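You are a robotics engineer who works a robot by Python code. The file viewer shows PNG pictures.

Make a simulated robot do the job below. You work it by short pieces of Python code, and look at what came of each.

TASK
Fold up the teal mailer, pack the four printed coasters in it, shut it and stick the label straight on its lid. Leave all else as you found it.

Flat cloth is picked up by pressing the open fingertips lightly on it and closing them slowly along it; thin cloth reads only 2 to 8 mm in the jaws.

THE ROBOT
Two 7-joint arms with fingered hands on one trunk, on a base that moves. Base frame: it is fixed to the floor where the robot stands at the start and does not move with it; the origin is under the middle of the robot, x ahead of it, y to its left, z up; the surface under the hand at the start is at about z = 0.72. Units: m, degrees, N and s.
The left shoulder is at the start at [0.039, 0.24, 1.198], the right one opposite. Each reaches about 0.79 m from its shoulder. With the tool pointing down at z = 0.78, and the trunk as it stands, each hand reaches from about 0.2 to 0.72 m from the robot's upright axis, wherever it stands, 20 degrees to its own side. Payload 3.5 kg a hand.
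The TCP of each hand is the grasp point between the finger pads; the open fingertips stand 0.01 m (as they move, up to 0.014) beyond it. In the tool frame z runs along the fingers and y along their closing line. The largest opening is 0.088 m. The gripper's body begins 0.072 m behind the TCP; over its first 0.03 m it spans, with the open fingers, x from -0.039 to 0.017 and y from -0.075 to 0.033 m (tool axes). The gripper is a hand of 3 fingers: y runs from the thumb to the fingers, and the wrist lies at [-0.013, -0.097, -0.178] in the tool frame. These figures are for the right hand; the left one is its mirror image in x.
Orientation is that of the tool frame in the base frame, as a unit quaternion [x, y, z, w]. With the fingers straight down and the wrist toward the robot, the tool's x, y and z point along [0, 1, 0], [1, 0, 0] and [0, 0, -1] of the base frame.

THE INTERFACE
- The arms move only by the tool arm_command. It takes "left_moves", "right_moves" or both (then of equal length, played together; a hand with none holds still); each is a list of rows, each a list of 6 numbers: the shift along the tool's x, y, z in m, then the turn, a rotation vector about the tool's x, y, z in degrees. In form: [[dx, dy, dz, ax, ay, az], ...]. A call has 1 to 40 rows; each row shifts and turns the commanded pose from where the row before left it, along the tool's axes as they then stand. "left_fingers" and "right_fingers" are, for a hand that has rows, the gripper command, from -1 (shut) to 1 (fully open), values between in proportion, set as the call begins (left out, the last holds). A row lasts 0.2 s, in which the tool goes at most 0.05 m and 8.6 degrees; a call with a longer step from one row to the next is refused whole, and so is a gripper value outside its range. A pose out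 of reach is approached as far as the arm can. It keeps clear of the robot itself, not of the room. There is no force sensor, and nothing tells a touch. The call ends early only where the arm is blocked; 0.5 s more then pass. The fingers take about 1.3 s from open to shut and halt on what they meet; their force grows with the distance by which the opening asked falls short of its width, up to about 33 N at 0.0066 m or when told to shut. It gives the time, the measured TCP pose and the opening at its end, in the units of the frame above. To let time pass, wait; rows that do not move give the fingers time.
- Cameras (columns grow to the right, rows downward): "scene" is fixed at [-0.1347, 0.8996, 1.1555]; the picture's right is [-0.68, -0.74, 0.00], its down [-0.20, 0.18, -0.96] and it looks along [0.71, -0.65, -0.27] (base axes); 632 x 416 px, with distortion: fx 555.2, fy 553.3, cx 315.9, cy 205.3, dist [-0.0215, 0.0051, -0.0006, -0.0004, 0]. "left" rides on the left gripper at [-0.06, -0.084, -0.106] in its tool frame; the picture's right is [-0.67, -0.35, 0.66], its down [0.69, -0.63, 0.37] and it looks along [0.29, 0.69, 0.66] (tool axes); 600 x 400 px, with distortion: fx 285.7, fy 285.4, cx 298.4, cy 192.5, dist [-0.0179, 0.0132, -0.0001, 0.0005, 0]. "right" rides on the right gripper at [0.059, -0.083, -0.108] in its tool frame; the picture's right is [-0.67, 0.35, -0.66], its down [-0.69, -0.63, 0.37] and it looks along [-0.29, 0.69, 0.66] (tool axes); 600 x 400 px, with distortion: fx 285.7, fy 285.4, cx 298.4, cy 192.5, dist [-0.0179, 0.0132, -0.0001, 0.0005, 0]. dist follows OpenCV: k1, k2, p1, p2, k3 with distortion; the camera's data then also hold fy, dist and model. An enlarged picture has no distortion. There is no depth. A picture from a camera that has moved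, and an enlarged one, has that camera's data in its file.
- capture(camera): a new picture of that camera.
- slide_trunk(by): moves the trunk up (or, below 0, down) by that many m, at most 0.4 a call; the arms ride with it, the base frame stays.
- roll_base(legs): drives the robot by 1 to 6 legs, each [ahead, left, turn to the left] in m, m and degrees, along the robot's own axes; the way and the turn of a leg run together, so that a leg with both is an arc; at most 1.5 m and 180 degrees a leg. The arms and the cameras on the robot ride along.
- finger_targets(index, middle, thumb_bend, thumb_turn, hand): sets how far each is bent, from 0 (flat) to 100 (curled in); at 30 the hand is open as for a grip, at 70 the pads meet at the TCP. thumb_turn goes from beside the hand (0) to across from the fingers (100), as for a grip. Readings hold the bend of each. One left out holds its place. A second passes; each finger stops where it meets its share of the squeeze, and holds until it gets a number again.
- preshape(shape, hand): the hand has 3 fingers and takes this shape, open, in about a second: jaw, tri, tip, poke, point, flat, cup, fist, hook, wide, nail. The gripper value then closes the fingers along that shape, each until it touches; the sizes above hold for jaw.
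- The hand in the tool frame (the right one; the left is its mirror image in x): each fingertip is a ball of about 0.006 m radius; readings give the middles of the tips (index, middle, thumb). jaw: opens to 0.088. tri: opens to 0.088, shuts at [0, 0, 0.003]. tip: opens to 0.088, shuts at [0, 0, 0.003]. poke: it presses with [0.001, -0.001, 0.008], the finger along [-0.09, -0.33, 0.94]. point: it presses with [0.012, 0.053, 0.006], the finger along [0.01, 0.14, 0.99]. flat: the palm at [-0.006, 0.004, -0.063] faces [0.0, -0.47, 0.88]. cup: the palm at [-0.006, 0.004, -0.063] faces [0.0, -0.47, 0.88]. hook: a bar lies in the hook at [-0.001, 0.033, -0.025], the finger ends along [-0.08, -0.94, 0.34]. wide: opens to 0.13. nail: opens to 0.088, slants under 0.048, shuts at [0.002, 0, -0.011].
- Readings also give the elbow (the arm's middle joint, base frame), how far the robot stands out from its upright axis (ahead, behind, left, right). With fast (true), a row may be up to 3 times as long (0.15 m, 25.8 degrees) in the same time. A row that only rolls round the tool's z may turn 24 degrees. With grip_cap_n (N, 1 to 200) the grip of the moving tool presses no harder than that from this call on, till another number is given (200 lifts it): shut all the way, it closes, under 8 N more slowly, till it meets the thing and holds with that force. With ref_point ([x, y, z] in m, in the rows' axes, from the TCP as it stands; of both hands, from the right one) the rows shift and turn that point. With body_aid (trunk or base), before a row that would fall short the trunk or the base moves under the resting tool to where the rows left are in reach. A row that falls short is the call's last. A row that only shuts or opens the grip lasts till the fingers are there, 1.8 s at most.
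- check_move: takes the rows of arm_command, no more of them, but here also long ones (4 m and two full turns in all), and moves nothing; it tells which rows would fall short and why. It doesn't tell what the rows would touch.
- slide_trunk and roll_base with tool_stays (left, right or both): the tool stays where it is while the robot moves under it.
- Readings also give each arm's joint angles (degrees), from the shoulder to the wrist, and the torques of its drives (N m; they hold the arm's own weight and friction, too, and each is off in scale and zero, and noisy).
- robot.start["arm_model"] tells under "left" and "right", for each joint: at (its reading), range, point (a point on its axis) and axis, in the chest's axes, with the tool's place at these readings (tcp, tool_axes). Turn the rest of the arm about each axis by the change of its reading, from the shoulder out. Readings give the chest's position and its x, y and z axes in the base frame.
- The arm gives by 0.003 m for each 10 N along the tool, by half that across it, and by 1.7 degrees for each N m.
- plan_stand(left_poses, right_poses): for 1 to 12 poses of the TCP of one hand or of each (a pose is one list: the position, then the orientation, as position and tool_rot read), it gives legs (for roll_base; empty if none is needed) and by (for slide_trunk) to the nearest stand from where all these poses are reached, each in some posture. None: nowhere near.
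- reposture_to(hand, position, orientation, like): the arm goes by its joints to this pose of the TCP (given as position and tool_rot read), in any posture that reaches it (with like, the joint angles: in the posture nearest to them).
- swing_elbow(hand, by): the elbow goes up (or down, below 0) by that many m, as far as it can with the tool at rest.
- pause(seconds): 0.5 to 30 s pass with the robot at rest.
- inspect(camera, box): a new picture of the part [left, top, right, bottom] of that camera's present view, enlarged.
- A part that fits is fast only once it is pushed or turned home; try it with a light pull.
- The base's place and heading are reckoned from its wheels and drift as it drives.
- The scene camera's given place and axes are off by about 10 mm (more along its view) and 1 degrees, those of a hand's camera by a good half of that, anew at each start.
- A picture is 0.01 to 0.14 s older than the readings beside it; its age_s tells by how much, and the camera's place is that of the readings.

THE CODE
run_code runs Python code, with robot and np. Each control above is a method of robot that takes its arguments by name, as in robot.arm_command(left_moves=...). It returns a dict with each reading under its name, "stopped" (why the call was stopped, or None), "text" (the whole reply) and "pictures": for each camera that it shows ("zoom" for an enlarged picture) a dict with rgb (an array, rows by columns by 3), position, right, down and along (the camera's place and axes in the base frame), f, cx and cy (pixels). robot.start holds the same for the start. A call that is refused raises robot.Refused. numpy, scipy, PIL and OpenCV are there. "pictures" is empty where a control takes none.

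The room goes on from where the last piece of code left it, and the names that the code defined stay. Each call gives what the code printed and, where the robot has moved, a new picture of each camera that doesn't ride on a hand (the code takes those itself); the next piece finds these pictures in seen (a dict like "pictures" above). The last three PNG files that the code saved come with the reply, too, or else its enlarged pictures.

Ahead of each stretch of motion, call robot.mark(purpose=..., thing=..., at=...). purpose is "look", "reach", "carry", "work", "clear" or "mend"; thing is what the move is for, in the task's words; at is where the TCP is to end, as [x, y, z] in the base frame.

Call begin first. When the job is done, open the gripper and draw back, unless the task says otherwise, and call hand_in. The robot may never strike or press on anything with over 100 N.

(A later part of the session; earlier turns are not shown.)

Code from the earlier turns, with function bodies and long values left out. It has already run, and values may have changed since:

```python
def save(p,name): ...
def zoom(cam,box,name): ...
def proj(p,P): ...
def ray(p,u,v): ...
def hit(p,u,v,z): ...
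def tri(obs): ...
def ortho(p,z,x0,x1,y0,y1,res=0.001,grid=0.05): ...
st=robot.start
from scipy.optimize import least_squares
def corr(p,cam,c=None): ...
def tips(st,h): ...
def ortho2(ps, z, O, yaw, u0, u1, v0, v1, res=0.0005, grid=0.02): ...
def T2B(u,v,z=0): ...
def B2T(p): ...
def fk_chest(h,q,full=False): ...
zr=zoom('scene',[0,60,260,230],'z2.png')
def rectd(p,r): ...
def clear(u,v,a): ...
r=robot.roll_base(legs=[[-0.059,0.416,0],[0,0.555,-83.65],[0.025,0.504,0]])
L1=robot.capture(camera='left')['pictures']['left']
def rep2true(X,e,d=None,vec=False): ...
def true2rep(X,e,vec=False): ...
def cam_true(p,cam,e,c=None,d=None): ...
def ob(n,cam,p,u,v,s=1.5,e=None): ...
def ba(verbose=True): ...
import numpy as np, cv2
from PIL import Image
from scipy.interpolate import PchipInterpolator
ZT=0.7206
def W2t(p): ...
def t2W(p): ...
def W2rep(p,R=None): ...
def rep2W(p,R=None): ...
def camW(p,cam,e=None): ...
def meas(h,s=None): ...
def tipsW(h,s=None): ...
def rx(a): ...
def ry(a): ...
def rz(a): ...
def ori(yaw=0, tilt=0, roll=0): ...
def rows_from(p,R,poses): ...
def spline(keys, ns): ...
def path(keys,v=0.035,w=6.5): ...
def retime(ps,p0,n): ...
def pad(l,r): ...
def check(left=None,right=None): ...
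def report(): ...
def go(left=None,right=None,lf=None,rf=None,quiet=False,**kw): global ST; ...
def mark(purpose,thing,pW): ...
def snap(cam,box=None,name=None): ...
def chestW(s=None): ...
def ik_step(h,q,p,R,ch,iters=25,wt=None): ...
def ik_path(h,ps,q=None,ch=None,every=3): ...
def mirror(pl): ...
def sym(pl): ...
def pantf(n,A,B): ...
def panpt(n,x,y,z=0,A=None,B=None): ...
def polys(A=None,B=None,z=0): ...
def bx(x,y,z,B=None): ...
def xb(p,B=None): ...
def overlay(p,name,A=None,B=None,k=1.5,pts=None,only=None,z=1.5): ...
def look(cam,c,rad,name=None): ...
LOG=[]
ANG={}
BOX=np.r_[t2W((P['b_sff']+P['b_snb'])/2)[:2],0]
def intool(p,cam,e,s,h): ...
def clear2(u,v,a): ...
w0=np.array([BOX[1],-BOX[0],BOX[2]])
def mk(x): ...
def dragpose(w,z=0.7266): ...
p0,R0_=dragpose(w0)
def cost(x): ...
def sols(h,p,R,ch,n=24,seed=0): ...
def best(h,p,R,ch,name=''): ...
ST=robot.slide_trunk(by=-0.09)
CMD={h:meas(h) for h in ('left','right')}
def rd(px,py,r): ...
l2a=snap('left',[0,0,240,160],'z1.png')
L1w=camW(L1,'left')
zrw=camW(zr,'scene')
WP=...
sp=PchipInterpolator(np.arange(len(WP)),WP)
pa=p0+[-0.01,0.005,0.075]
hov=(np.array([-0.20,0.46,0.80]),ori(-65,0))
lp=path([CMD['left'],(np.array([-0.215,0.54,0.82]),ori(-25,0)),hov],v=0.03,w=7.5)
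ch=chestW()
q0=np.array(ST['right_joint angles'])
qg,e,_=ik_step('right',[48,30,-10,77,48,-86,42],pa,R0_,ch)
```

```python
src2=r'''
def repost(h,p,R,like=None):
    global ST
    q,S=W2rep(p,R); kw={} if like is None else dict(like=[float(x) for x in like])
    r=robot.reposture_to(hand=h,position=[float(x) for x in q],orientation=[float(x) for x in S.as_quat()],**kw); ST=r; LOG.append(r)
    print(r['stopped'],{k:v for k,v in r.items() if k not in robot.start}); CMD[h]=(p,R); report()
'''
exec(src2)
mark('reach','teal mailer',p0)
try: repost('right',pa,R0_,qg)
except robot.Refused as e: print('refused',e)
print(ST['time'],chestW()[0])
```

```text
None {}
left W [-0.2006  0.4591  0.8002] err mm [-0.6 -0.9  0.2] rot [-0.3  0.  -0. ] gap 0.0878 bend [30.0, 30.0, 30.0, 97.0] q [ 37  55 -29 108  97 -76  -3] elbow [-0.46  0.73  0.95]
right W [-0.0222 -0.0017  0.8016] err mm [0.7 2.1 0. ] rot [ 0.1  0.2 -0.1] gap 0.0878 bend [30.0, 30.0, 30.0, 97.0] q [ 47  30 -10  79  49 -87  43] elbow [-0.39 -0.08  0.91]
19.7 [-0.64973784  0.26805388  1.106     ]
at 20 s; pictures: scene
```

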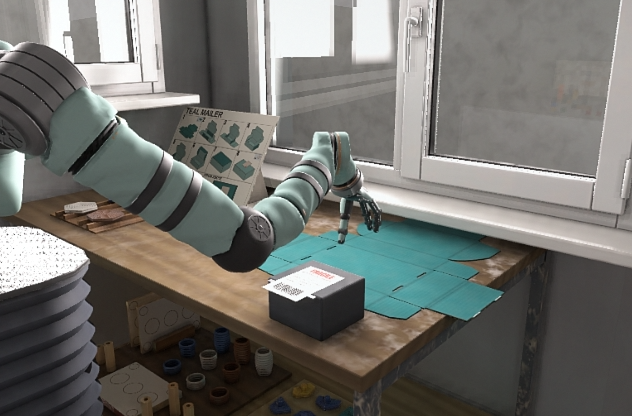

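```python
R3=snap('right'); L3=snap('left')
overlay(R3,'o1.png',k=2,pts=tipsW('right')); overlay(L3,'o2.png',k=2,pts=np.r_[tipsW('right'),tipsW('left')])
drag=[dragpose(sp(t)) for t in np.linspace(0,len(WP)-1,22)]
down=path([CMD['right'],(p0+[0,0,0.018],R0_),(p0,R0_)],v=[0.025,0.007])
check(right=down+drag); q=ik_path('right',down+drag)
```

```text
every row is in reach
right fingertips at the last pose, as now bent (base frame): [[0.847, 0.358, 0.726], [0.833, 0.357, 0.725], [0.84, 0.457, 0.725]]
0 [ 47  29 -11  74  46 -80  40] err 0.000 elbow [-0.39 -0.08  0.91] wrist [-0.12 -0.02  0.95]
3 [ 47  28 -13  66  43 -71  35] err 0.000 elbow [-0.4  -0.07  0.9 ] wrist [-0.11 -0.02  0.91]
6 [ 47  27 -14  65  42 -69  35] err 0.000 elbow [-0.4  -0.07  0.9 ] wrist [-0.11 -0.02  0.9 ]
9 [ 49  20 -17  66  36 -72  41] err 0.000 elbow [-0.39 -0.03  0.89] wrist [-0.11  0.06  0.9 ]
12 [ 50  13 -21  68  31 -76  48] err 0.000 elbow [-0.39  0.01  0.89] wrist [-0.13  0.13  0.9 ]
15 [ 47   7 -23  74  24 -83  58] err 0.000 elbow [-0.41  0.04  0.87] wrist [-0.16  0.19  0.9 ]
18 [ 44   1 -25  79  18 -90  66] err 0.000 elbow [-0.43  0.06  0.86] wrist [-0.2   0.23  0.9 ]
21 [ 40  -5 -27  82  12 -97  75] err 0.000 elbow [-0.45  0.09  0.84] wrist [-0.23  0.27  0.9 ]
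24 [  30   -7  -32   93    8 -104   79] err 0.000 elbow [-0.5   0.09  0.82] wrist [-0.29  0.28  0.9 ]
27 [  20   -7  -38  104    5 -108   79] err 0.000 elbow [-0.55  0.09  0.81] wrist [-0.35  0.28  0.9 ]
at 20 s; pictures: scene, o1.png, o2.png
```

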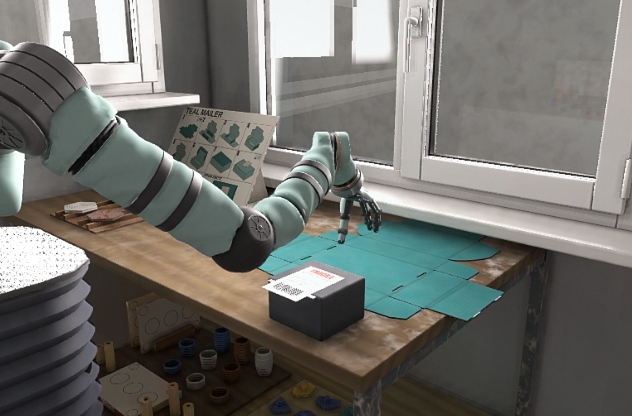

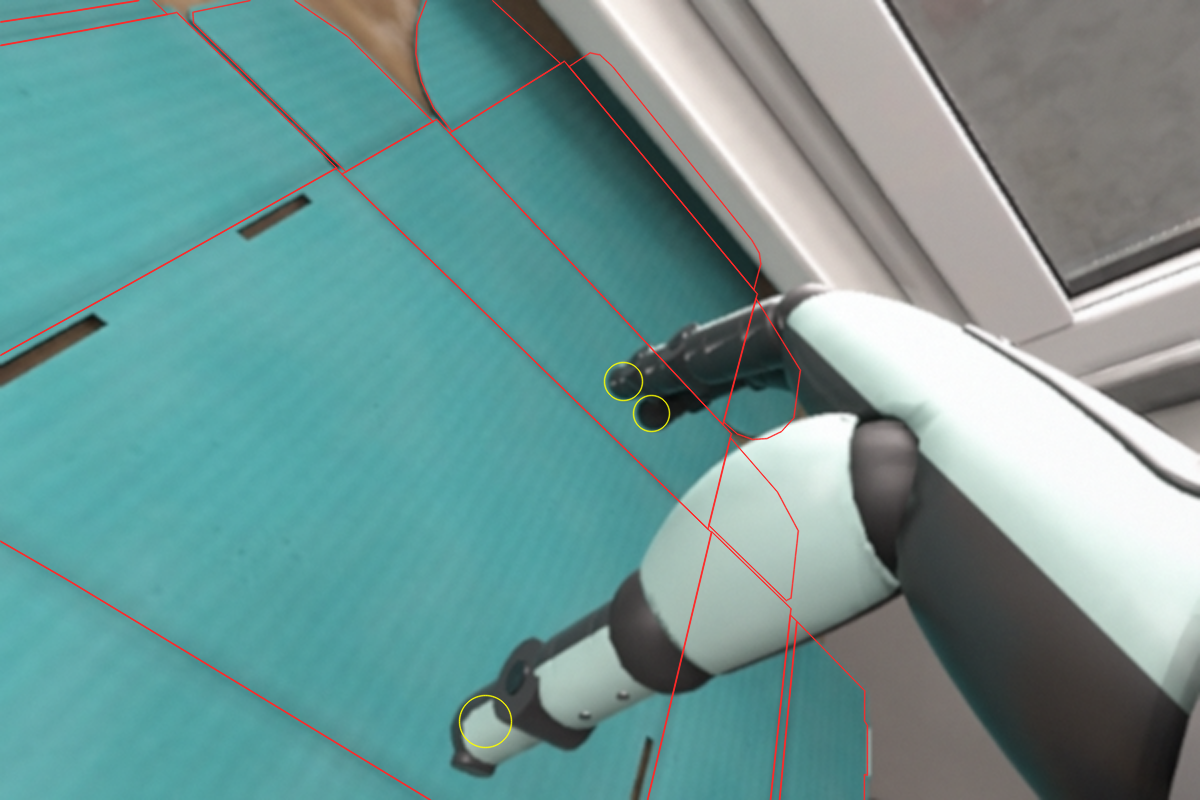

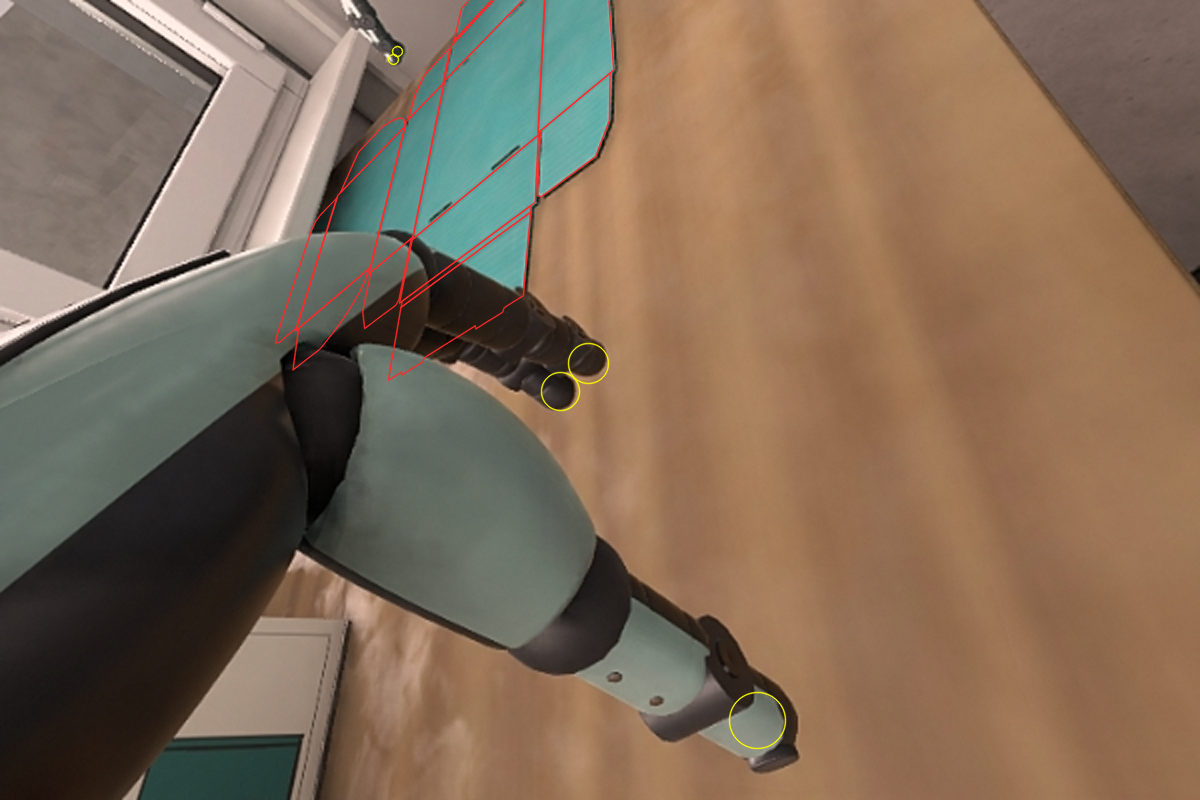

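```python
src3=r'''
def go(left=None,right=None,lf=None,rf=None,quiet=False,**kw):
    global ST
    left,right=pad(left,right); n=len(left or right); k=int(np.ceil(n/40)); m=int(np.ceil(n/k))
    for i in range(0,n,m):
        a=dict(kw)
        for h,ps,f in (('left',left,lf),('right',right,rf)):
            if ps:
                a[h+'_moves']=rows_from(*CMD[h],ps[i:i+m])
                if f is not None and i==0: a[h+'_fingers']=float(f)
        r=robot.arm_command(**a); ST=r; LOG.append(r)
        for h,ps in (('left',left),('right',right)):
            if ps: CMD[h]=ps[i:i+m][-1]
        extra={k:v for k,v in r.items() if k not in robot.start and 'joints allow' not in k}
        if r['stopped'] or extra:
            print('!!',r['stopped'],extra)
            if r['stopped'] or any('short' in k for k in extra): print(r['text']); report(); return False
    if not quiet: report()
    return True
'''
exec(src3)
mark('reach','teal mailer',p0)
ok=go(right=down); print((tipsW('right')[:,2]-ZT)*1000, ST['right_joint torques'])
ez=meas('right')[0][2]-CMD['right'][0][2]
if ok and 0.001<ez<0.007:
    mark('carry','teal mailer',drag[-1][0])
    go(right=drag[1:9]); print((tipsW('right')[:,2]-ZT)*1000)
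    BOXp=np.array([-sp(8/3)[1],sp(8/3)[0],sp(8/3)[2]])
    overlay(snap('left'),'o2.png',B=BOXp,k=2); overlay(snap('scene',[170,190,450,345]),'o1.png',B=BOXp,k=2)
```

```text
left W [-0.2013  0.4594  0.8003] err mm [-1.3 -0.6  0.3] rot [-0.4  0.  -0.1] gap 0.0878 bend [30.0, 30.0, 30.0, 97.0] q [ 37  55 -29 108  97 -76  -3] elbow [-0.46  0.73  0.95]
right W [-0.0121 -0.0096  0.7295] err mm [ 0.8 -0.7  2.9] rot [ 0.  -0.5 -0.1] gap 0.0875 bend [30.0, 30.0, 30.0, 97.0] q [ 47  28 -13  66  42 -69  35] elbow [-0.4  -0.07  0.9 ]
[8.78576919 7.19255713 6.98332435] [7.05, 3.44, 0.82, 1.25, 0.23, -0.29, -0.02]
left W [-0.2011  0.4595  0.8   ] err mm [-1.1 -0.5  0. ] rot [-0.4  0.  -0. ] gap 0.0878 bend [30.0, 30.0, 30.0, 97.0] q [ 37  55 -29 108  97 -76  -3] elbow [-0.46  0.72  0.95]
right W [-0.0505  0.1884  0.7308] err mm [1.8 0.4 4.2] rot [-0.1 -0.8 -0.2] gap 0.0829 bend [30.0, 30.0, 34.0, 98.0] q [ 49  13 -27  74  29 -81  59] elbow [-0.39  0.01  0.88]
[10.35563025  9.40893662  7.3259082 ]
at 23 s; pictures: scene, o2.png, o1.png
```

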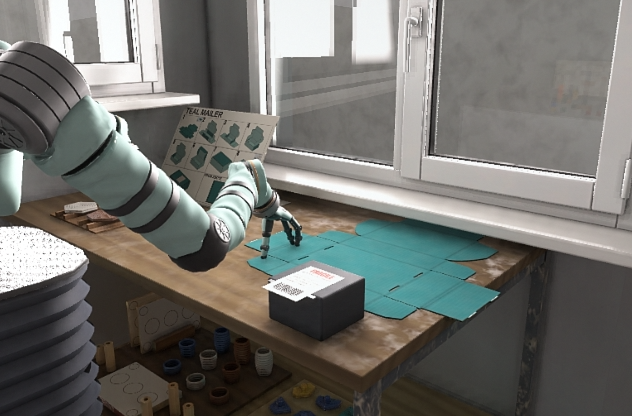

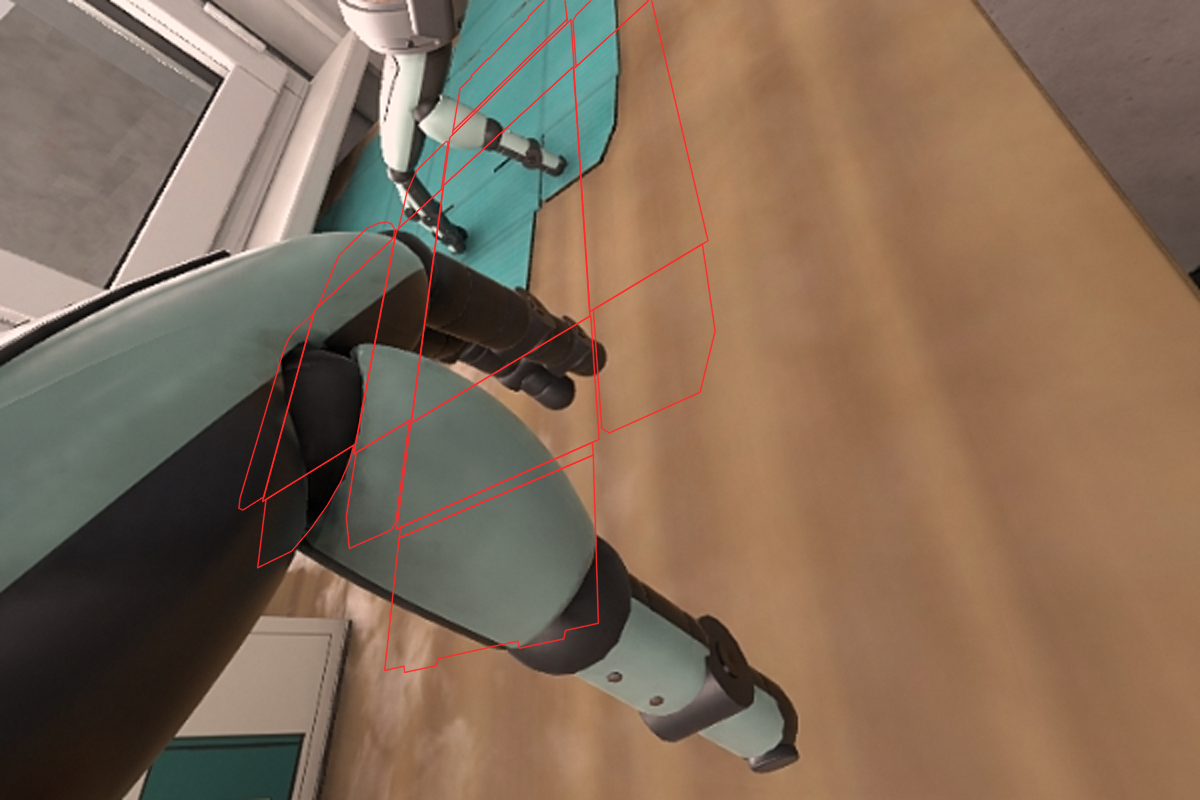

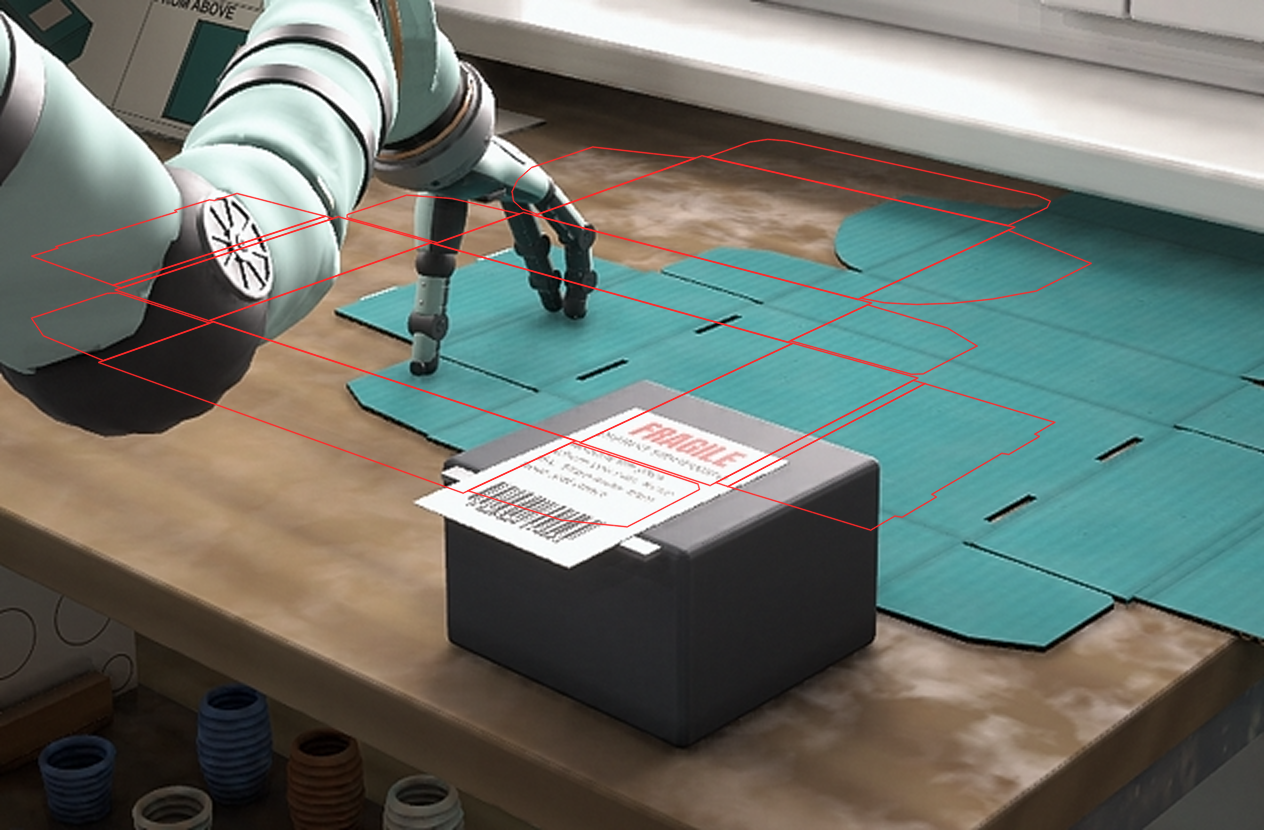

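```python
overlay(snap('scene',[235,200,515,350]),'o1.png',k=2); R4=snap('right'); overlay(R4,'o2.png',k=2,pts=tipsW('right'))
for r_ in [LOG[-3],LOG[-2],LOG[-1]]: print(r_['right_joint torques'],r_['right_fingertips'],r_['right_joint angles'])
def jac(h,s):
    t,A,pts,axs=fk_chest(h,s[h+'_joint angles'],True); cp,cR=chestW(s)
    return cR.apply(np.cross(axs,t-pts)),cR.apply(axs),cR.apply(pts)+cp,cR.apply(t)+cp,cR.as_matrix()@A
def greg(h,s):
    Jv,ax,pts,t,A=jac(h,s); pts=np.r_[pts,[t]]; out=np.zeros((7,5))
    # point masses: upper arm mid, elbow/forearm mid, wrist, hand base, hand
    ms=[((pts[2]+pts[3])/2,3),((pts[3]+pts[5])/2,5),(pts[5],6),(pts[6],7),(t-A@np.array([0,0.04,0.09]),7)]
    for k,(c,n) in enumerate(ms):
        for j in range(n): out[j,k]=np.cross(ax[j],c-pts[j])[2]*9.81
    return out
free=[st,r,LOG[0],LOG[1]]
Aa=np.concatenate([greg(h,s) for s in free for h in ('left','right')]); bb=np.concatenate([s[h+'_joint torques'] for s in free for h in ('left','right')])
from scipy.optimize import nnls
MASS,_=nnls(Aa,bb); print(MASS,np.round((Aa@MASS-bb).reshape(-1,7),2))
def force(h,s=None):
    s=ST if s is None else s
    tau=np.array(s[h+'_joint torques'])-greg(h,s)@MASS; Jv=jac(h,s)[0]; w=np.array([1,1,1.5,2,4,4,4.])
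    F=np.linalg.lstsq(Jv*w[:,None],-tau*w,rcond=None)[0]; return np.round(F,1),np.round(tau+Jv@F,2)
for r_ in LOG[-3:]: print(force('right',r_))
```

```text
[12.14, 5.67, 3.21, 4.24, 0.04, 0.31, 0.05] [[0.0052, 0.0492, 0.0014], [-0.0093, 0.0494, 0.0028], [-0.0001, -0.0498, 0.0007]] [47.4, 29.8, -9.8, 78.6, 49.1, -86.6, 42.6]
[7.05, 3.44, 0.82, 1.25, 0.23, -0.29, -0.02] [[0.0052, 0.0492, 0.0014], [-0.0095, 0.0497, 0.003], [-0.0002, -0.0505, 0.0006]] [46.6, 27.6, -13.1, 66.0, 42.2, -69.2, 34.9]
[6.32, -0.55, 0.09, 1.15, 1.14, -0.07, 0.1] [[0.0052, 0.0492, 0.0014], [-0.0078, 0.0498, 0.0024], [0.0, -0.0494, 0.0013]] [49.1, 12.6, -27.1, 73.5, 29.2, -80.7, 59.3]
[0.         2.35561616 0.7742738  0.23192887 0.        ] [[-0.14  0.47 -0.46  1.24  0.27 -0.19 -0.01]
 [-0.11  0.16  0.38  0.33 -0.06  0.05 -0.03]
 [-0.86  0.97 -0.38  1.41  0.24 -0.13  0.02]
 [ 0.31  0.02  0.41  0.28 -0.06  0.03  0.  ]
 [-0.67  0.23 -1.    1.3   0.11 -0.37 -0.01]
 [ 0.    0.74  0.44  0.47 -0.08  0.02 -0.04]
 [-0.77  0.23 -0.58  1.42  0.09 -0.25  0.  ]
 [ 0.1  -1.16  0.51  0.77  0.12 -0.26 -0.05]]
(array([-3.9,  0.4,  2.5]), array([ 0.16,  1.16, -0.44, -0.07,  0.11,  0.05,  0.04]))
(array([-5.8, -0.2, 13.9]), array([ 0.29,  0.9 , -0.48, -0.09,  0.1 ,  0.03,  0.02]))
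(array([-3. , -3.5, 15. ]), array([ 0.88,  0.58, -0.45, -0.15,  0.09, -0.05,  0.09]))
at 23 s; pictures: o1.png, o2.png
```

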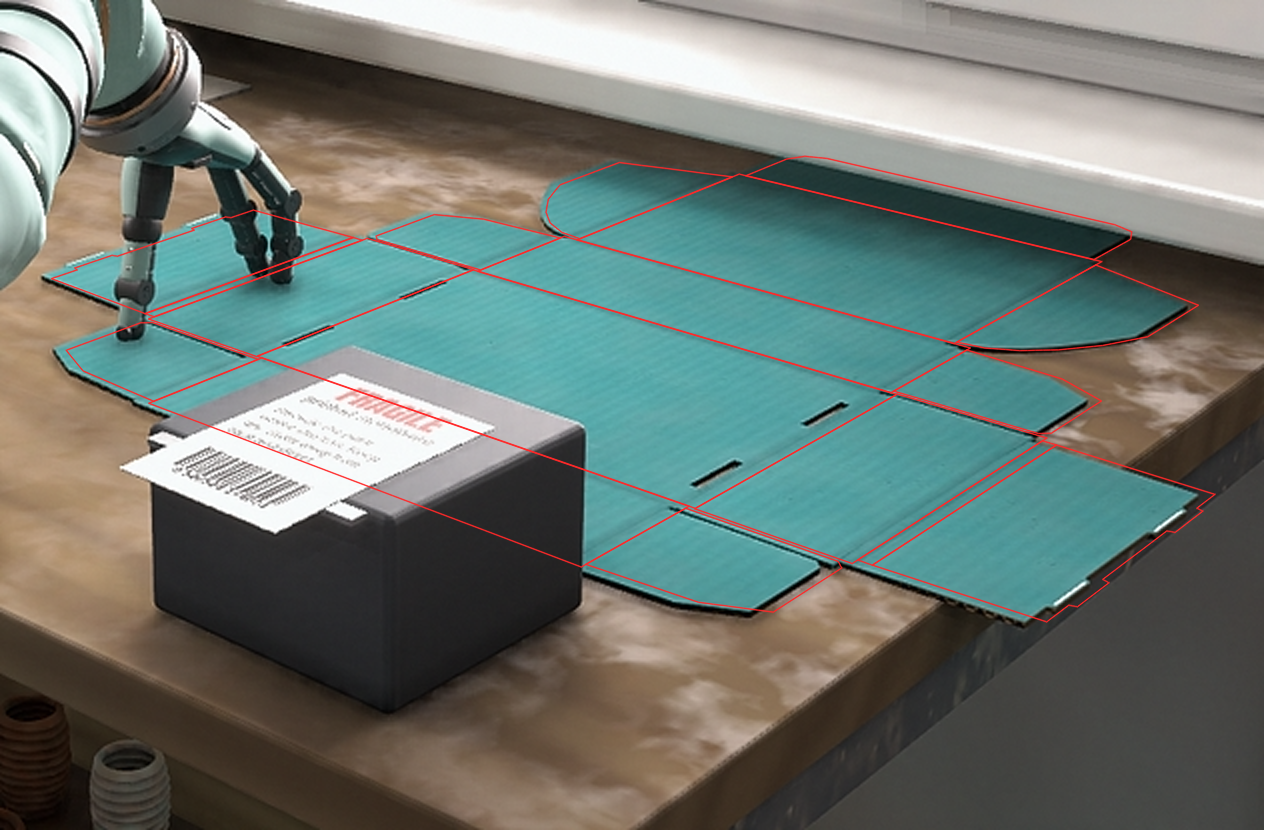

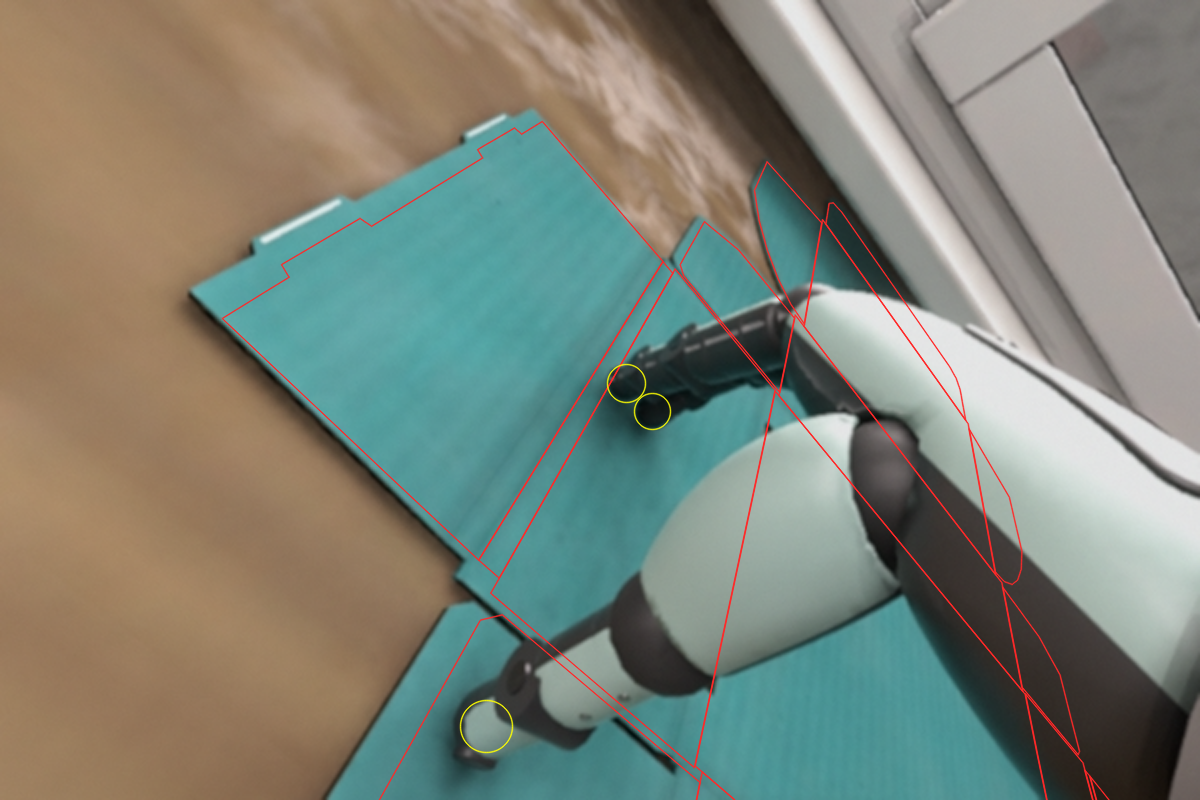

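```python
src4=r'''
def fit(obs,free=('x','y','a'),apply=True,k=1.0):
    global BOX
    def unpack(x):
        B=BOX.copy(); A=dict(ANG)
        for n,v in zip(free,x):
            if n=='x': B[0]=v/1000
            elif n=='y': B[1]=v/1000
            elif n=='a': B[2]=v
            else: A[n]=v
        return A,B
    x0=[{'x':BOX[0]*1000,'y':BOX[1]*1000,'a':BOX[2]}.get(n,ANG.get(n,0.)) for n in free]
    def res(x):
        A,B=unpack(x); r=[]
        for p,n,(a,b,c),(u,v) in obs:
            X=panpt(n,a,b,c,A,B); r+=list((proj(p,X)-(np.array([u,v])+0.5)/k+0.5)*np.linalg.norm(X-p['position'])/p['f']*1000)
        return np.array(r)
    s=least_squares(res,np.array(x0,float)); A,B=unpack(s.x)
    print(dict(zip(free,np.round(s.x,1).tolist())),'res mm',np.round(s.fun.reshape(-1,2),1).tolist())
    if apply: BOX=B; ANG.update(A)
    return A,B
'''
exec(src4)
S4=snap('scene',[235,200,515,350])
fit([(S4,'base',(-42,117,1.5),(308,335)),(S4,'base',(42,117,1.5),(421,291)),(S4,'base',(42,-117,1.5),(824,414)),(S4,'base',(-42,-117,1.5),(717,473)),
     (R4,'inL',(-73.5,274,1.5),(190,291)),(R4,'inL',(73.5,274,1.5),(534,109)),(R4,'earFL',(-86,195,1.5),(447,606))],k=2)
overlay(S4,'o1.png',k=2)
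TI=np.array([[0.0052,0.0492,0.0014],[-0.0093,0.0494,0.0028],[-0.0001,-0.0498,0.0007]])
def slotpose(B,z):
    R=rz(B[2]+5.3)*ori(0,1.0,-3); t=bx(-53,-117,0,B); p=t-R.apply(TI[2]); p[2]=z; return p,R
ps,Rs=slotpose(BOX,0.7275); print(xb(Rs.apply(TI)+ps))
c0=CMD['right']
mv=path([c0,(c0[0]+[0,-0.01,0.022],c0[1]),(ps+[0,0.02,0.032],Rs),(ps+[0,0,0.018],Rs)],v=[0.02,0.04,0.015])
check(right=mv); q=ik_path('right',mv)
```

```text
{'x': -1.1, 'y': 7.3, 'a': -0.9} res mm [[-0.3, -0.1], [0.9, -0.8], [-0.0, 0.2], [-0.9, 0.2], [-0.2, 0.4], [-1.1, 0.2], [1.3, -0.2]]
[[  45.08003352 -102.53190181    6.08746625]
 [  46.64776511 -117.00215899    5.4519549 ]
 [ -53.         -117.            5.33836066]]
every row is in reach
right fingertips at the last pose, as now bent (base frame): [[0.505, 0.067, 0.744], [0.493, 0.063, 0.744], [0.481, 0.162, 0.744]]
0 [ 50  13 -26  74  31 -83  59] err 0.000 elbow [-0.39  0.01  0.88] wrist [-0.15  0.17  0.92]
3 [ 48  18 -23  78  36 -84  54] err 0.000 elbow [-0.39 -0.02  0.89] wrist [-0.14  0.12  0.93]
6 [ 48  31 -18  72  47 -75  38] err 0.000 elbow [-0.4  -0.08  0.91] wrist [-0.12 -0.    0.93]
9 [ 49  38 -15  61  55 -67  21] err 0.000 elbow [-0.39 -0.11  0.93] wrist [-0.11 -0.1   0.94]
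11 [ 49  38 -14  56  57 -63  16] err 0.000 elbow [-0.39 -0.11  0.93] wrist [-0.11 -0.12  0.92]
at 23 s; pictures: scene, o1.png
```

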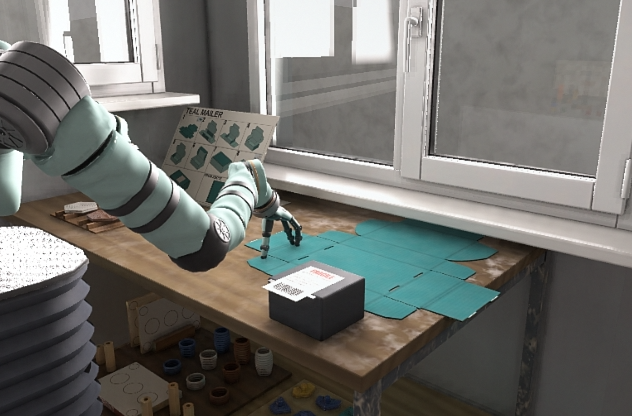

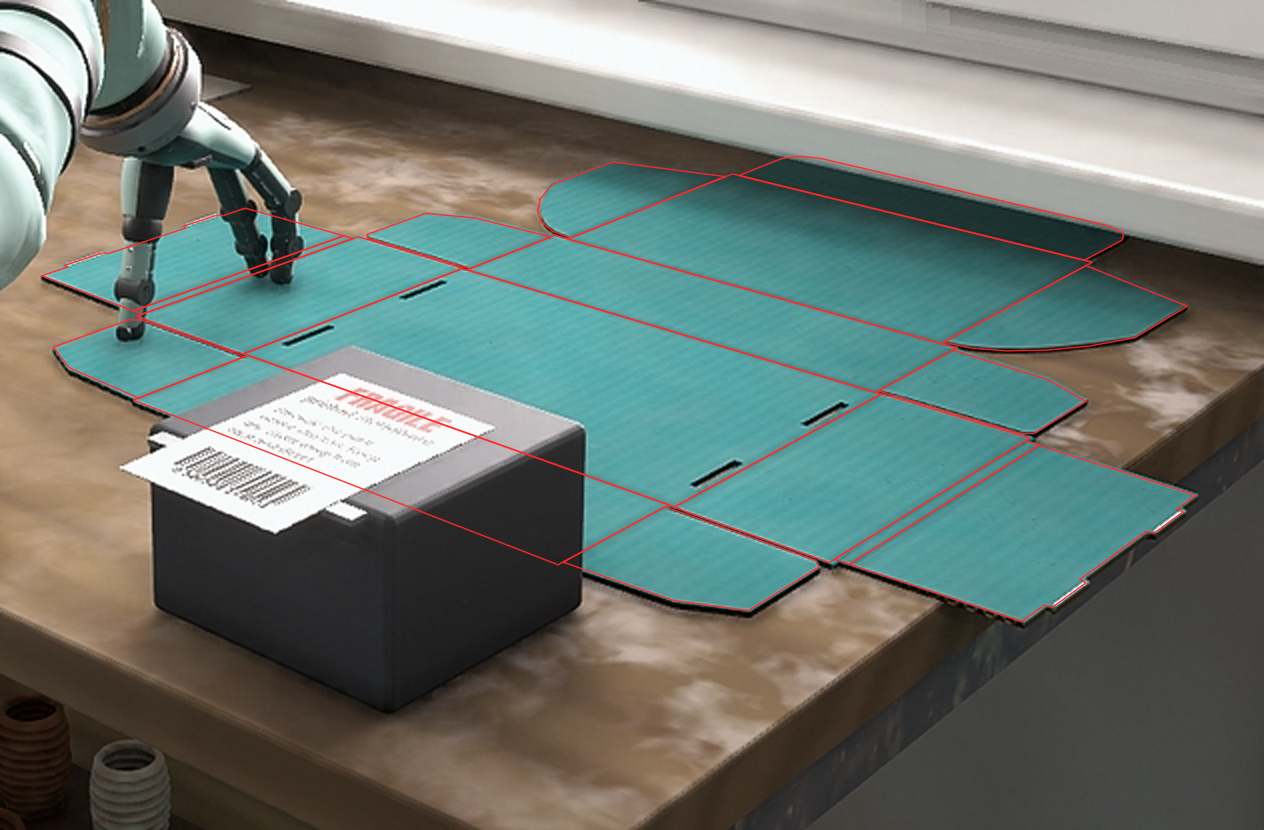

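```python
def slotpose(B,z):
    R=rz(B[2]+5.3)*ori(0,1.6,5); t=bx(-53,-117,0,B); p=t-R.apply(TI[2]); p[2]=z; return p,R
ps,Rs=slotpose(BOX,0.7275); print(xb(Rs.apply(TI)+ps))
mv=path([c0,(c0[0]+[0,-0.01,0.022],c0[1]),(ps+[0,0.02,0.032],Rs),(ps+[0,0,0.014],Rs)],v=[0.02,0.04,0.015])
mark('mend','teal mailer',ps)
go(right=mv); print(xb(tipsW('right')),force('right'),ST['right_fingertips'])
t=tipsW('right'); S5=look('scene',t.mean(0),0.07); overlay(S5,'o1.png',k=2,pts=t); R5=snap('right'); overlay(R5,'o2.png',k=2,pts=t)
```

```text
[[  45.08669258 -102.77897788    7.32759816]
 [  46.64773832 -117.01900293    4.67527415]
 [ -53.         -117.            4.80901367]]
left W [-0.201   0.4591  0.8011] err mm [-1.  -0.9  1.1] rot [-0.3  0.  -0. ] gap 0.0878 bend [30.0, 30.0, 30.0, 97.0] q [ 37  55 -29 108  97 -76  -3] elbow [-0.46  0.73  0.95]
right W [-0.0049 -0.1058  0.7422] err mm [ 1.4 -0.7  0.7] rot [ 0.   0.1 -0. ] gap 0.088 bend [30.0, 30.0, 30.0, 97.0] q [ 49  37  -9  53  65 -63  10] elbow [-0.4  -0.11  0.93]
[[  46.51828962 -103.46705273   21.98456179]
 [  48.4252894  -117.03058789   18.89039536]
 [ -52.96087347 -116.78310797   19.60784469]] (array([-3.5,  0.5,  3.4]), array([-0.32,  0.7 , -0.31, -0.04,  0.12,  0.08,  0.07])) [[0.0052, 0.0492, 0.0014], [-0.0087, 0.0498, 0.0033], [0.0009, -0.0511, 0.0007]]
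at 26 s; pictures: scene, o1.png, o2.png
```

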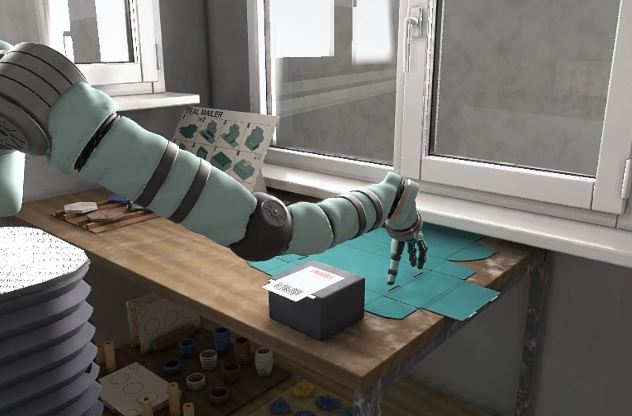

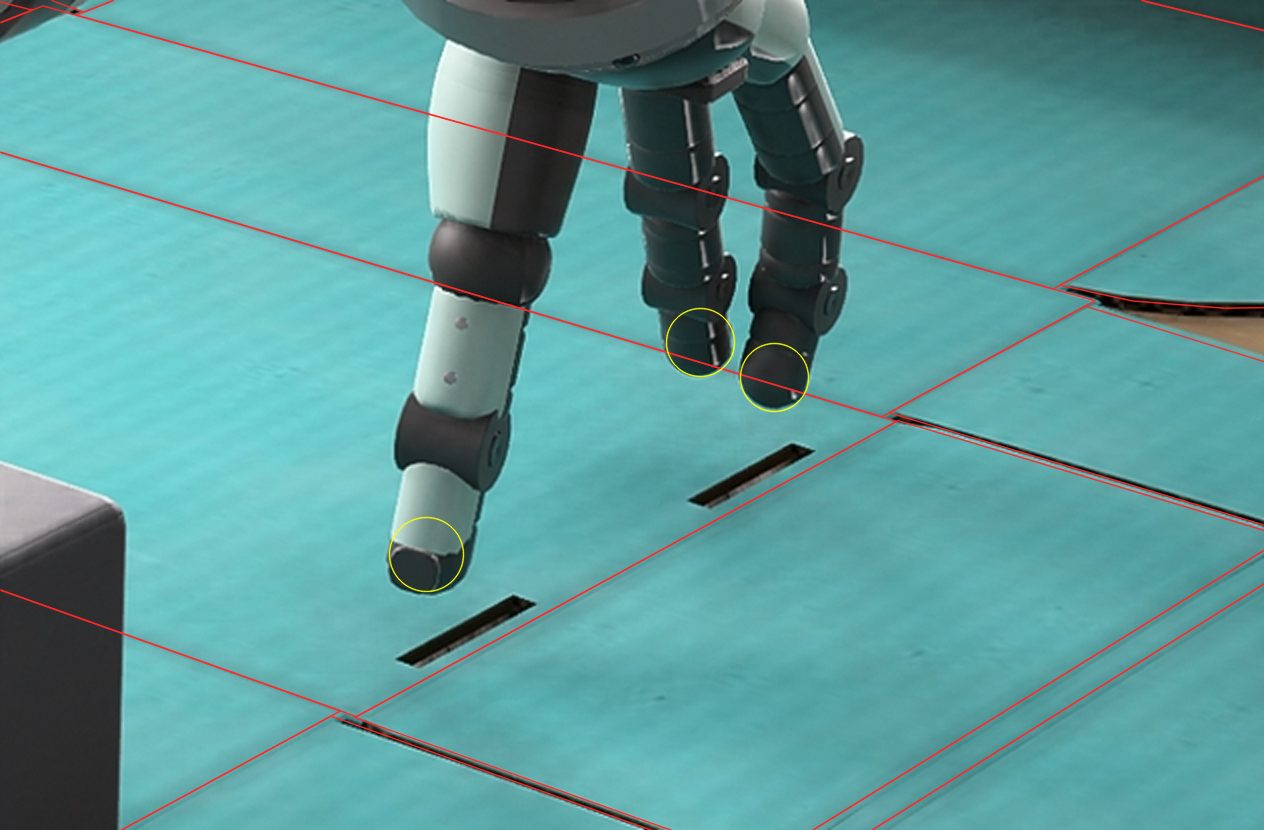

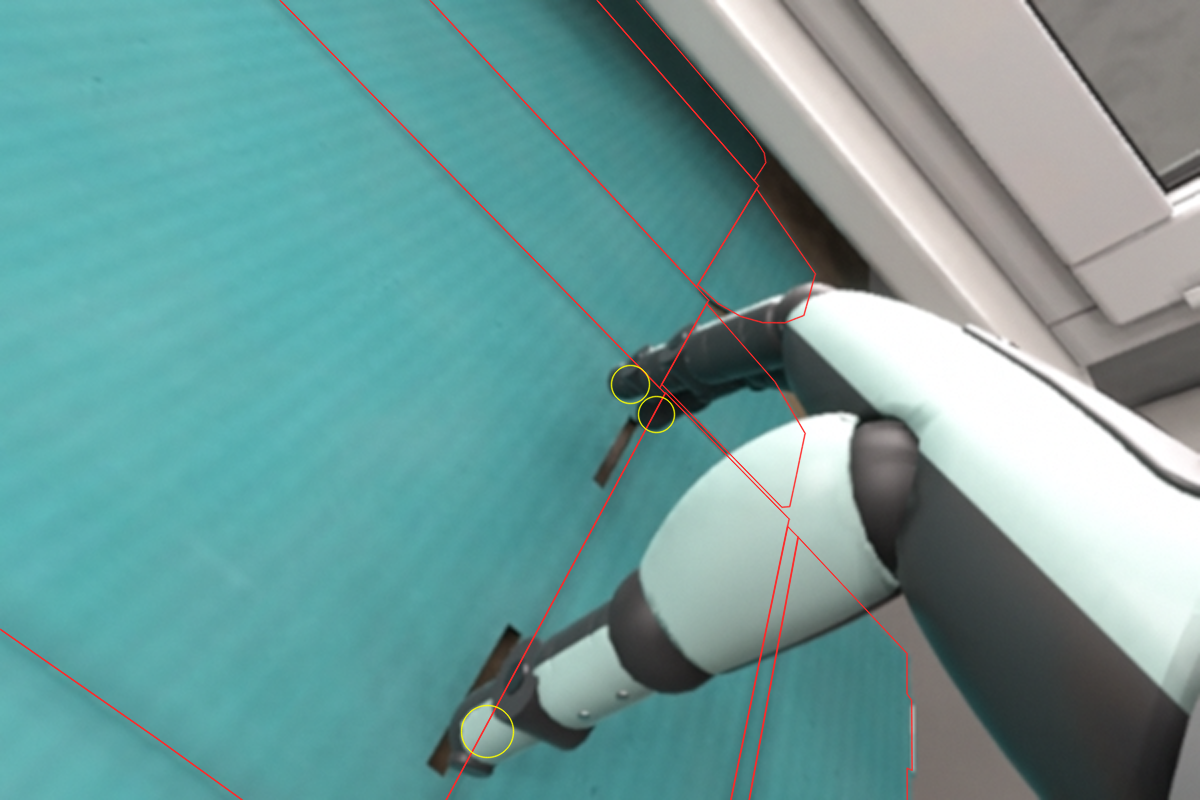

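```python
WP[0]=[BOX[1],-BOX[0],BOX[2]]; WP[4]=[0.258,0.084,-1.5]; sp=PchipInterpolator(np.arange(len(WP)),WP)
def Bof(t): w=sp(t); return np.array([-w[1],w[0],w[2]])
ZD=0.7270
ts=np.linspace(0,len(WP)-1,22); drag=[slotpose(Bof(t),ZD) for t in ts]
check(right=drag)
mark('carry','teal mailer',drag[-1][0])
seat=path([CMD['right'],drag[0]],v=0.005)
go(right=seat+[slotpose(Bof(t),ZD) for t in (0.1,0.33,0.66,1.0)]); print(xb(tipsW('right'),Bof(1)),force('right'),ST['right_fingertips'])
t=tipsW('right'); S5=look('scene',t.mean(0),0.12); overlay(S5,'o1.png',B=Bof(1),k=2,pts=t); R5=snap('right'); overlay(R5,'o2.png',B=Bof(1),k=2,pts=t)
```

```text
every row is in reach
right fingertips at the last pose, as now bent (base frame): [[0.749, 0.346, 0.727], [0.736, 0.343, 0.725], [0.734, 0.443, 0.725]]
left W [-0.2018  0.4592  0.8003] err mm [-1.8 -0.8  0.3] rot [-0.3 -0.1 -0. ] gap 0.0878 bend [30.0, 30.0, 30.0, 97.0] q [ 37  55 -29 108  97 -76  -3] elbow [-0.46  0.73  0.95]
right W [ 0.0023 -0.0296  0.7308] err mm [ 1.8 -2.1  3.8] rot [-0.2 -0.5 -0. ] gap 0.0823 bend [30.0, 30.0, 34.0, 97.0] q [ 50  31 -13  56  58 -62  16] elbow [-0.39 -0.09  0.92]
[[  46.81348037 -104.93367233   11.02912804]
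 [  49.75389798 -118.64647505    8.33784845]
 [ -52.27673147 -118.78767759    7.37311178]] (array([-4.2, -3.3, 12.3]), array([ 0.39,  1.05, -0.29, -0.41,  0.28,  0.07,  0.03])) [[0.0052, 0.0492, 0.0014], [-0.0089, 0.0508, 0.003], [0.0003, -0.0508, 0.001]]
at 28 s; pictures: scene, o1.png, o2.png
```

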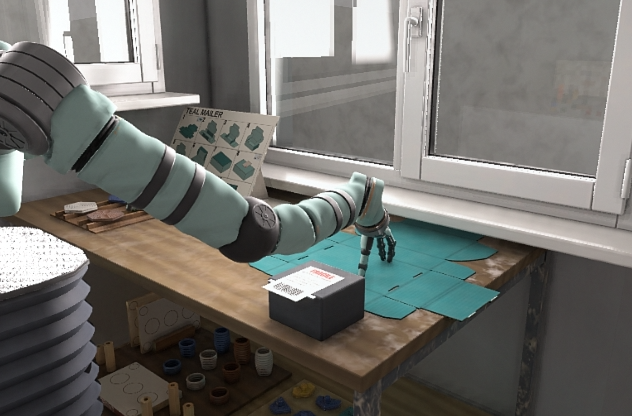

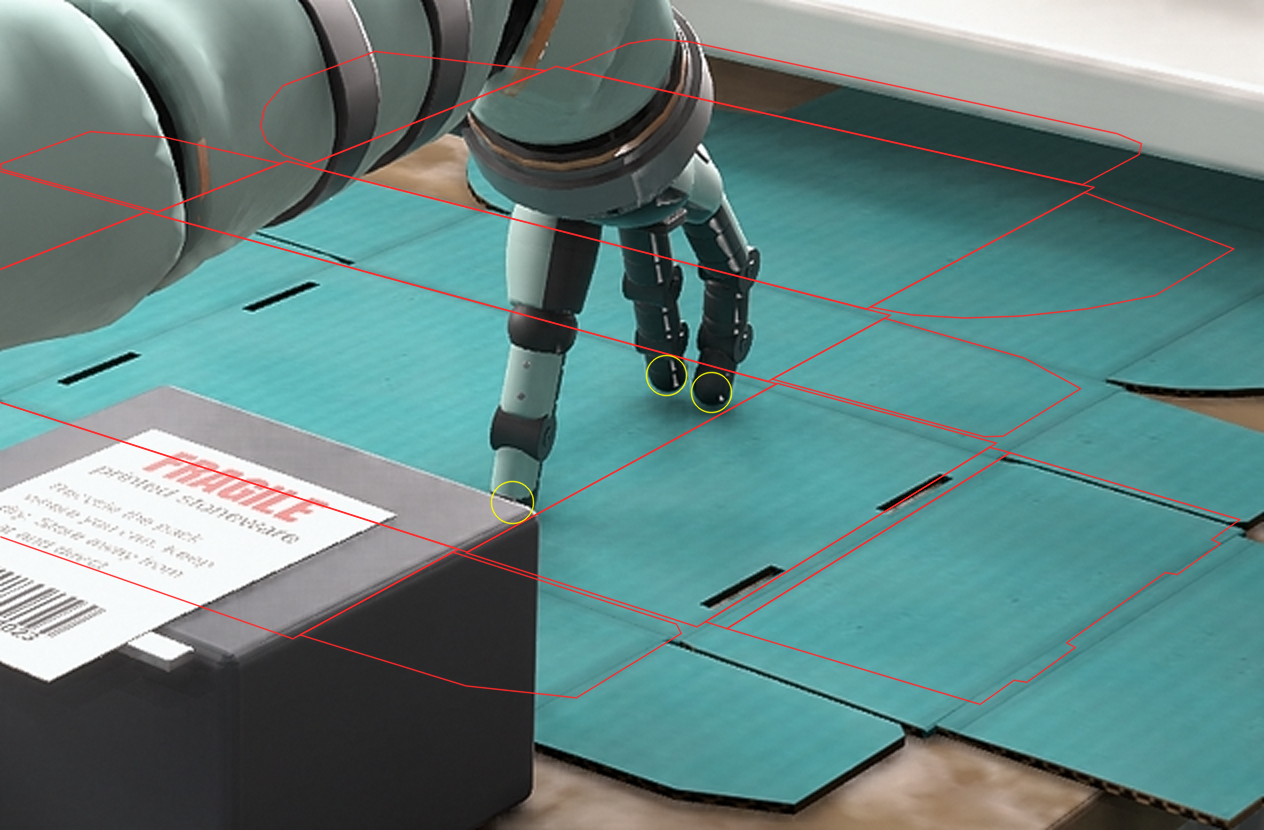

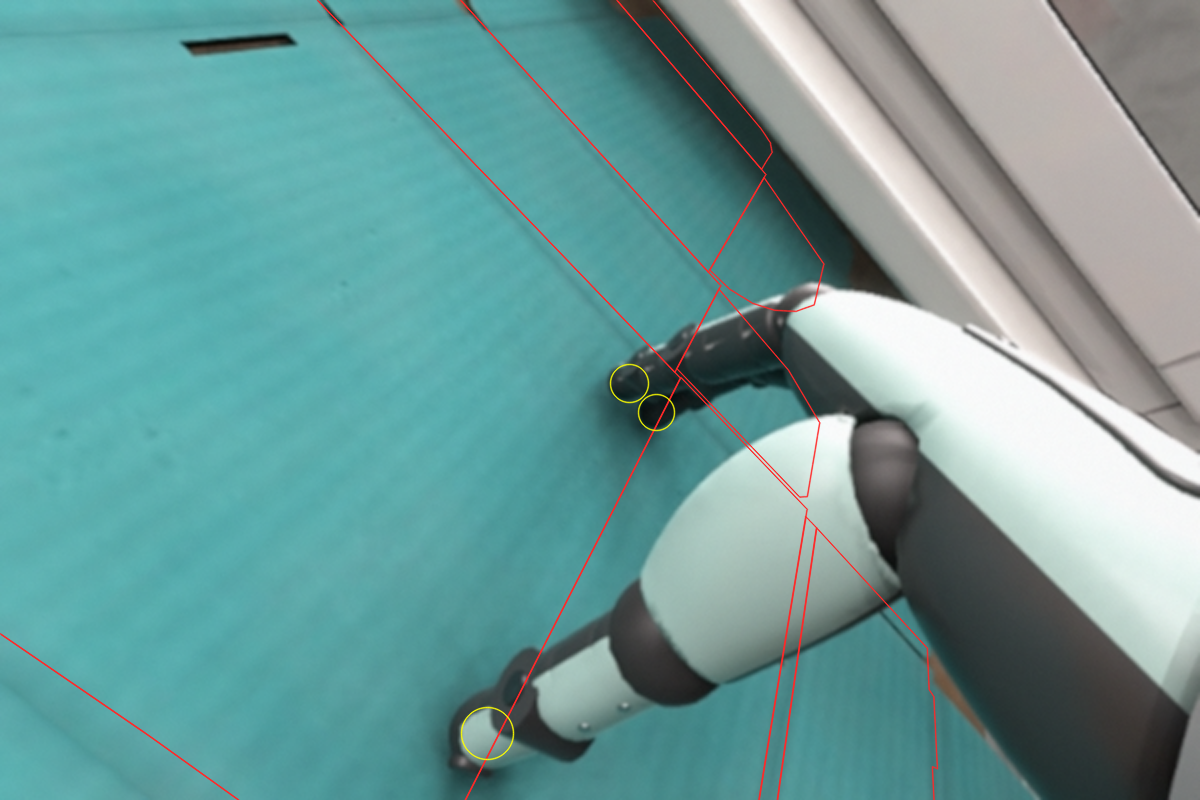

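```python
S6=snap('scene',[380,230,512,335]); overlay(S6,'o1.png',k=2)
ch=chestW(); print(ch[0])
def reach_scan(h,tip,tloc,ch,q0,yaws,tilts,rolls=(0,)):
    for yw in yaws:
        s='yaw %4d:'%yw
        for tl in tilts:
            for rl in rolls:
                R=ori(yw,tl,rl); q,e,pts=ik_step(h,q0,tip-R.apply(tloc),R,ch,50); s+=' | t%d r%d e%.3f q4 %d q6 %d'%(tl,rl,e,q[3],q[5])
        print(s)
tipR=bx(83,-202,6); tipL=bx(83,202,6)
for dx in (0,0.04):
    c2=(ch[0]+[dx,0,0],ch[1]); print('dx',dx)
    reach_scan('right',tipR,np.array([0.012,0.053,0.0]),c2,ST['right_joint angles'],(-30,-15,0),(-4,10,20,30))
    reach_scan('left',tipL,np.array([-0.012,0.053,0.0]),c2,ST['left_joint angles'],(-30,-15),(-4,10,20,30))
```

```text
[-0.65018417  0.268513    1.1056    ]
dx 0
yaw  -30: | t-4 r0 e0.016 q4 7 q6 -48 | t10 r0 e0.000 q4 33 q6 -45 | t20 r0 e0.000 q4 39 q6 -37 | t30 r0 e0.000 q4 35 q6 -23
yaw  -15: | t-4 r0 e0.015 q4 2 q6 -43 | t10 r0 e0.000 q4 29 q6 -37 | t20 r0 e0.000 q4 36 q6 -24 | t30 r0 e0.000 q4 33 q6 -8
yaw    0: | t-4 r0 e0.029 q4 2 q6 -47 | t10 r0 e0.009 q4 8 q6 -35 | t20 r0 e0.005 q4 10 q6 -28 | t30 r0 e0.010 q4 6 q6 -29
yaw  -30: | t-4 r0 e0.048 q4 20 q6 -45 | t10 r0 e0.026 q4 17 q6 -23 | t20 r0 e0.014 q4 11 q6 -12 | t30 r0 e0.017 q4 9 q6 11
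yaw  -15: | t-4 r0 e0.039 q4 17 q6 -47 | t10 r0 e0.014 q4 15 q6 -30 | t20 r0 e0.008 q4 12 q6 -18 | t30 r0 e0.011 q4 10 q6 -8
dx 0.04
yaw  -30: | t-4 r0 e0.000 q4 43 q6 -68 | t10 r0 e0.000 q4 56 q6 -57 | t20 r0 e0.000 q4 58 q6 -46 | t30 r0 e0.000 q4 56 q6 -32
yaw  -15: | t-4 r0 e0.000 q4 39 q6 -62 | t10 r0 e0.000 q4 53 q6 -47 | t20 r0 e0.000 q4 56 q6 -33 | t30 r0 e0.000 q4 53 q6 -17
yaw    0: | t-4 r0 e0.000 q4 21 q6 -57 | t10 r0 e0.000 q4 42 q6 -43 | t20 r0 e0.000 q4 44 q6 -28 | t30 r0 e0.000 q4 40 q6 -18
yaw  -30: | t-4 r0 e0.010 q4 14 q6 -47 | t10 r0 e0.000 q4 34 q6 -38 | t20 r0 e0.000 q4 39 q6 -26 | t30 r0 e0.000 q4 36 q6 -9
yaw  -15: | t-4 r0 e0.004 q4 11 q6 -48 | t10 r0 e0.000 q4 39 q6 -47 | t20 r0 e0.000 q4 43 q6 -36 | t30 r0 e0.000 q4 40 q6 -17
at 28 s; pictures: o1.png
```

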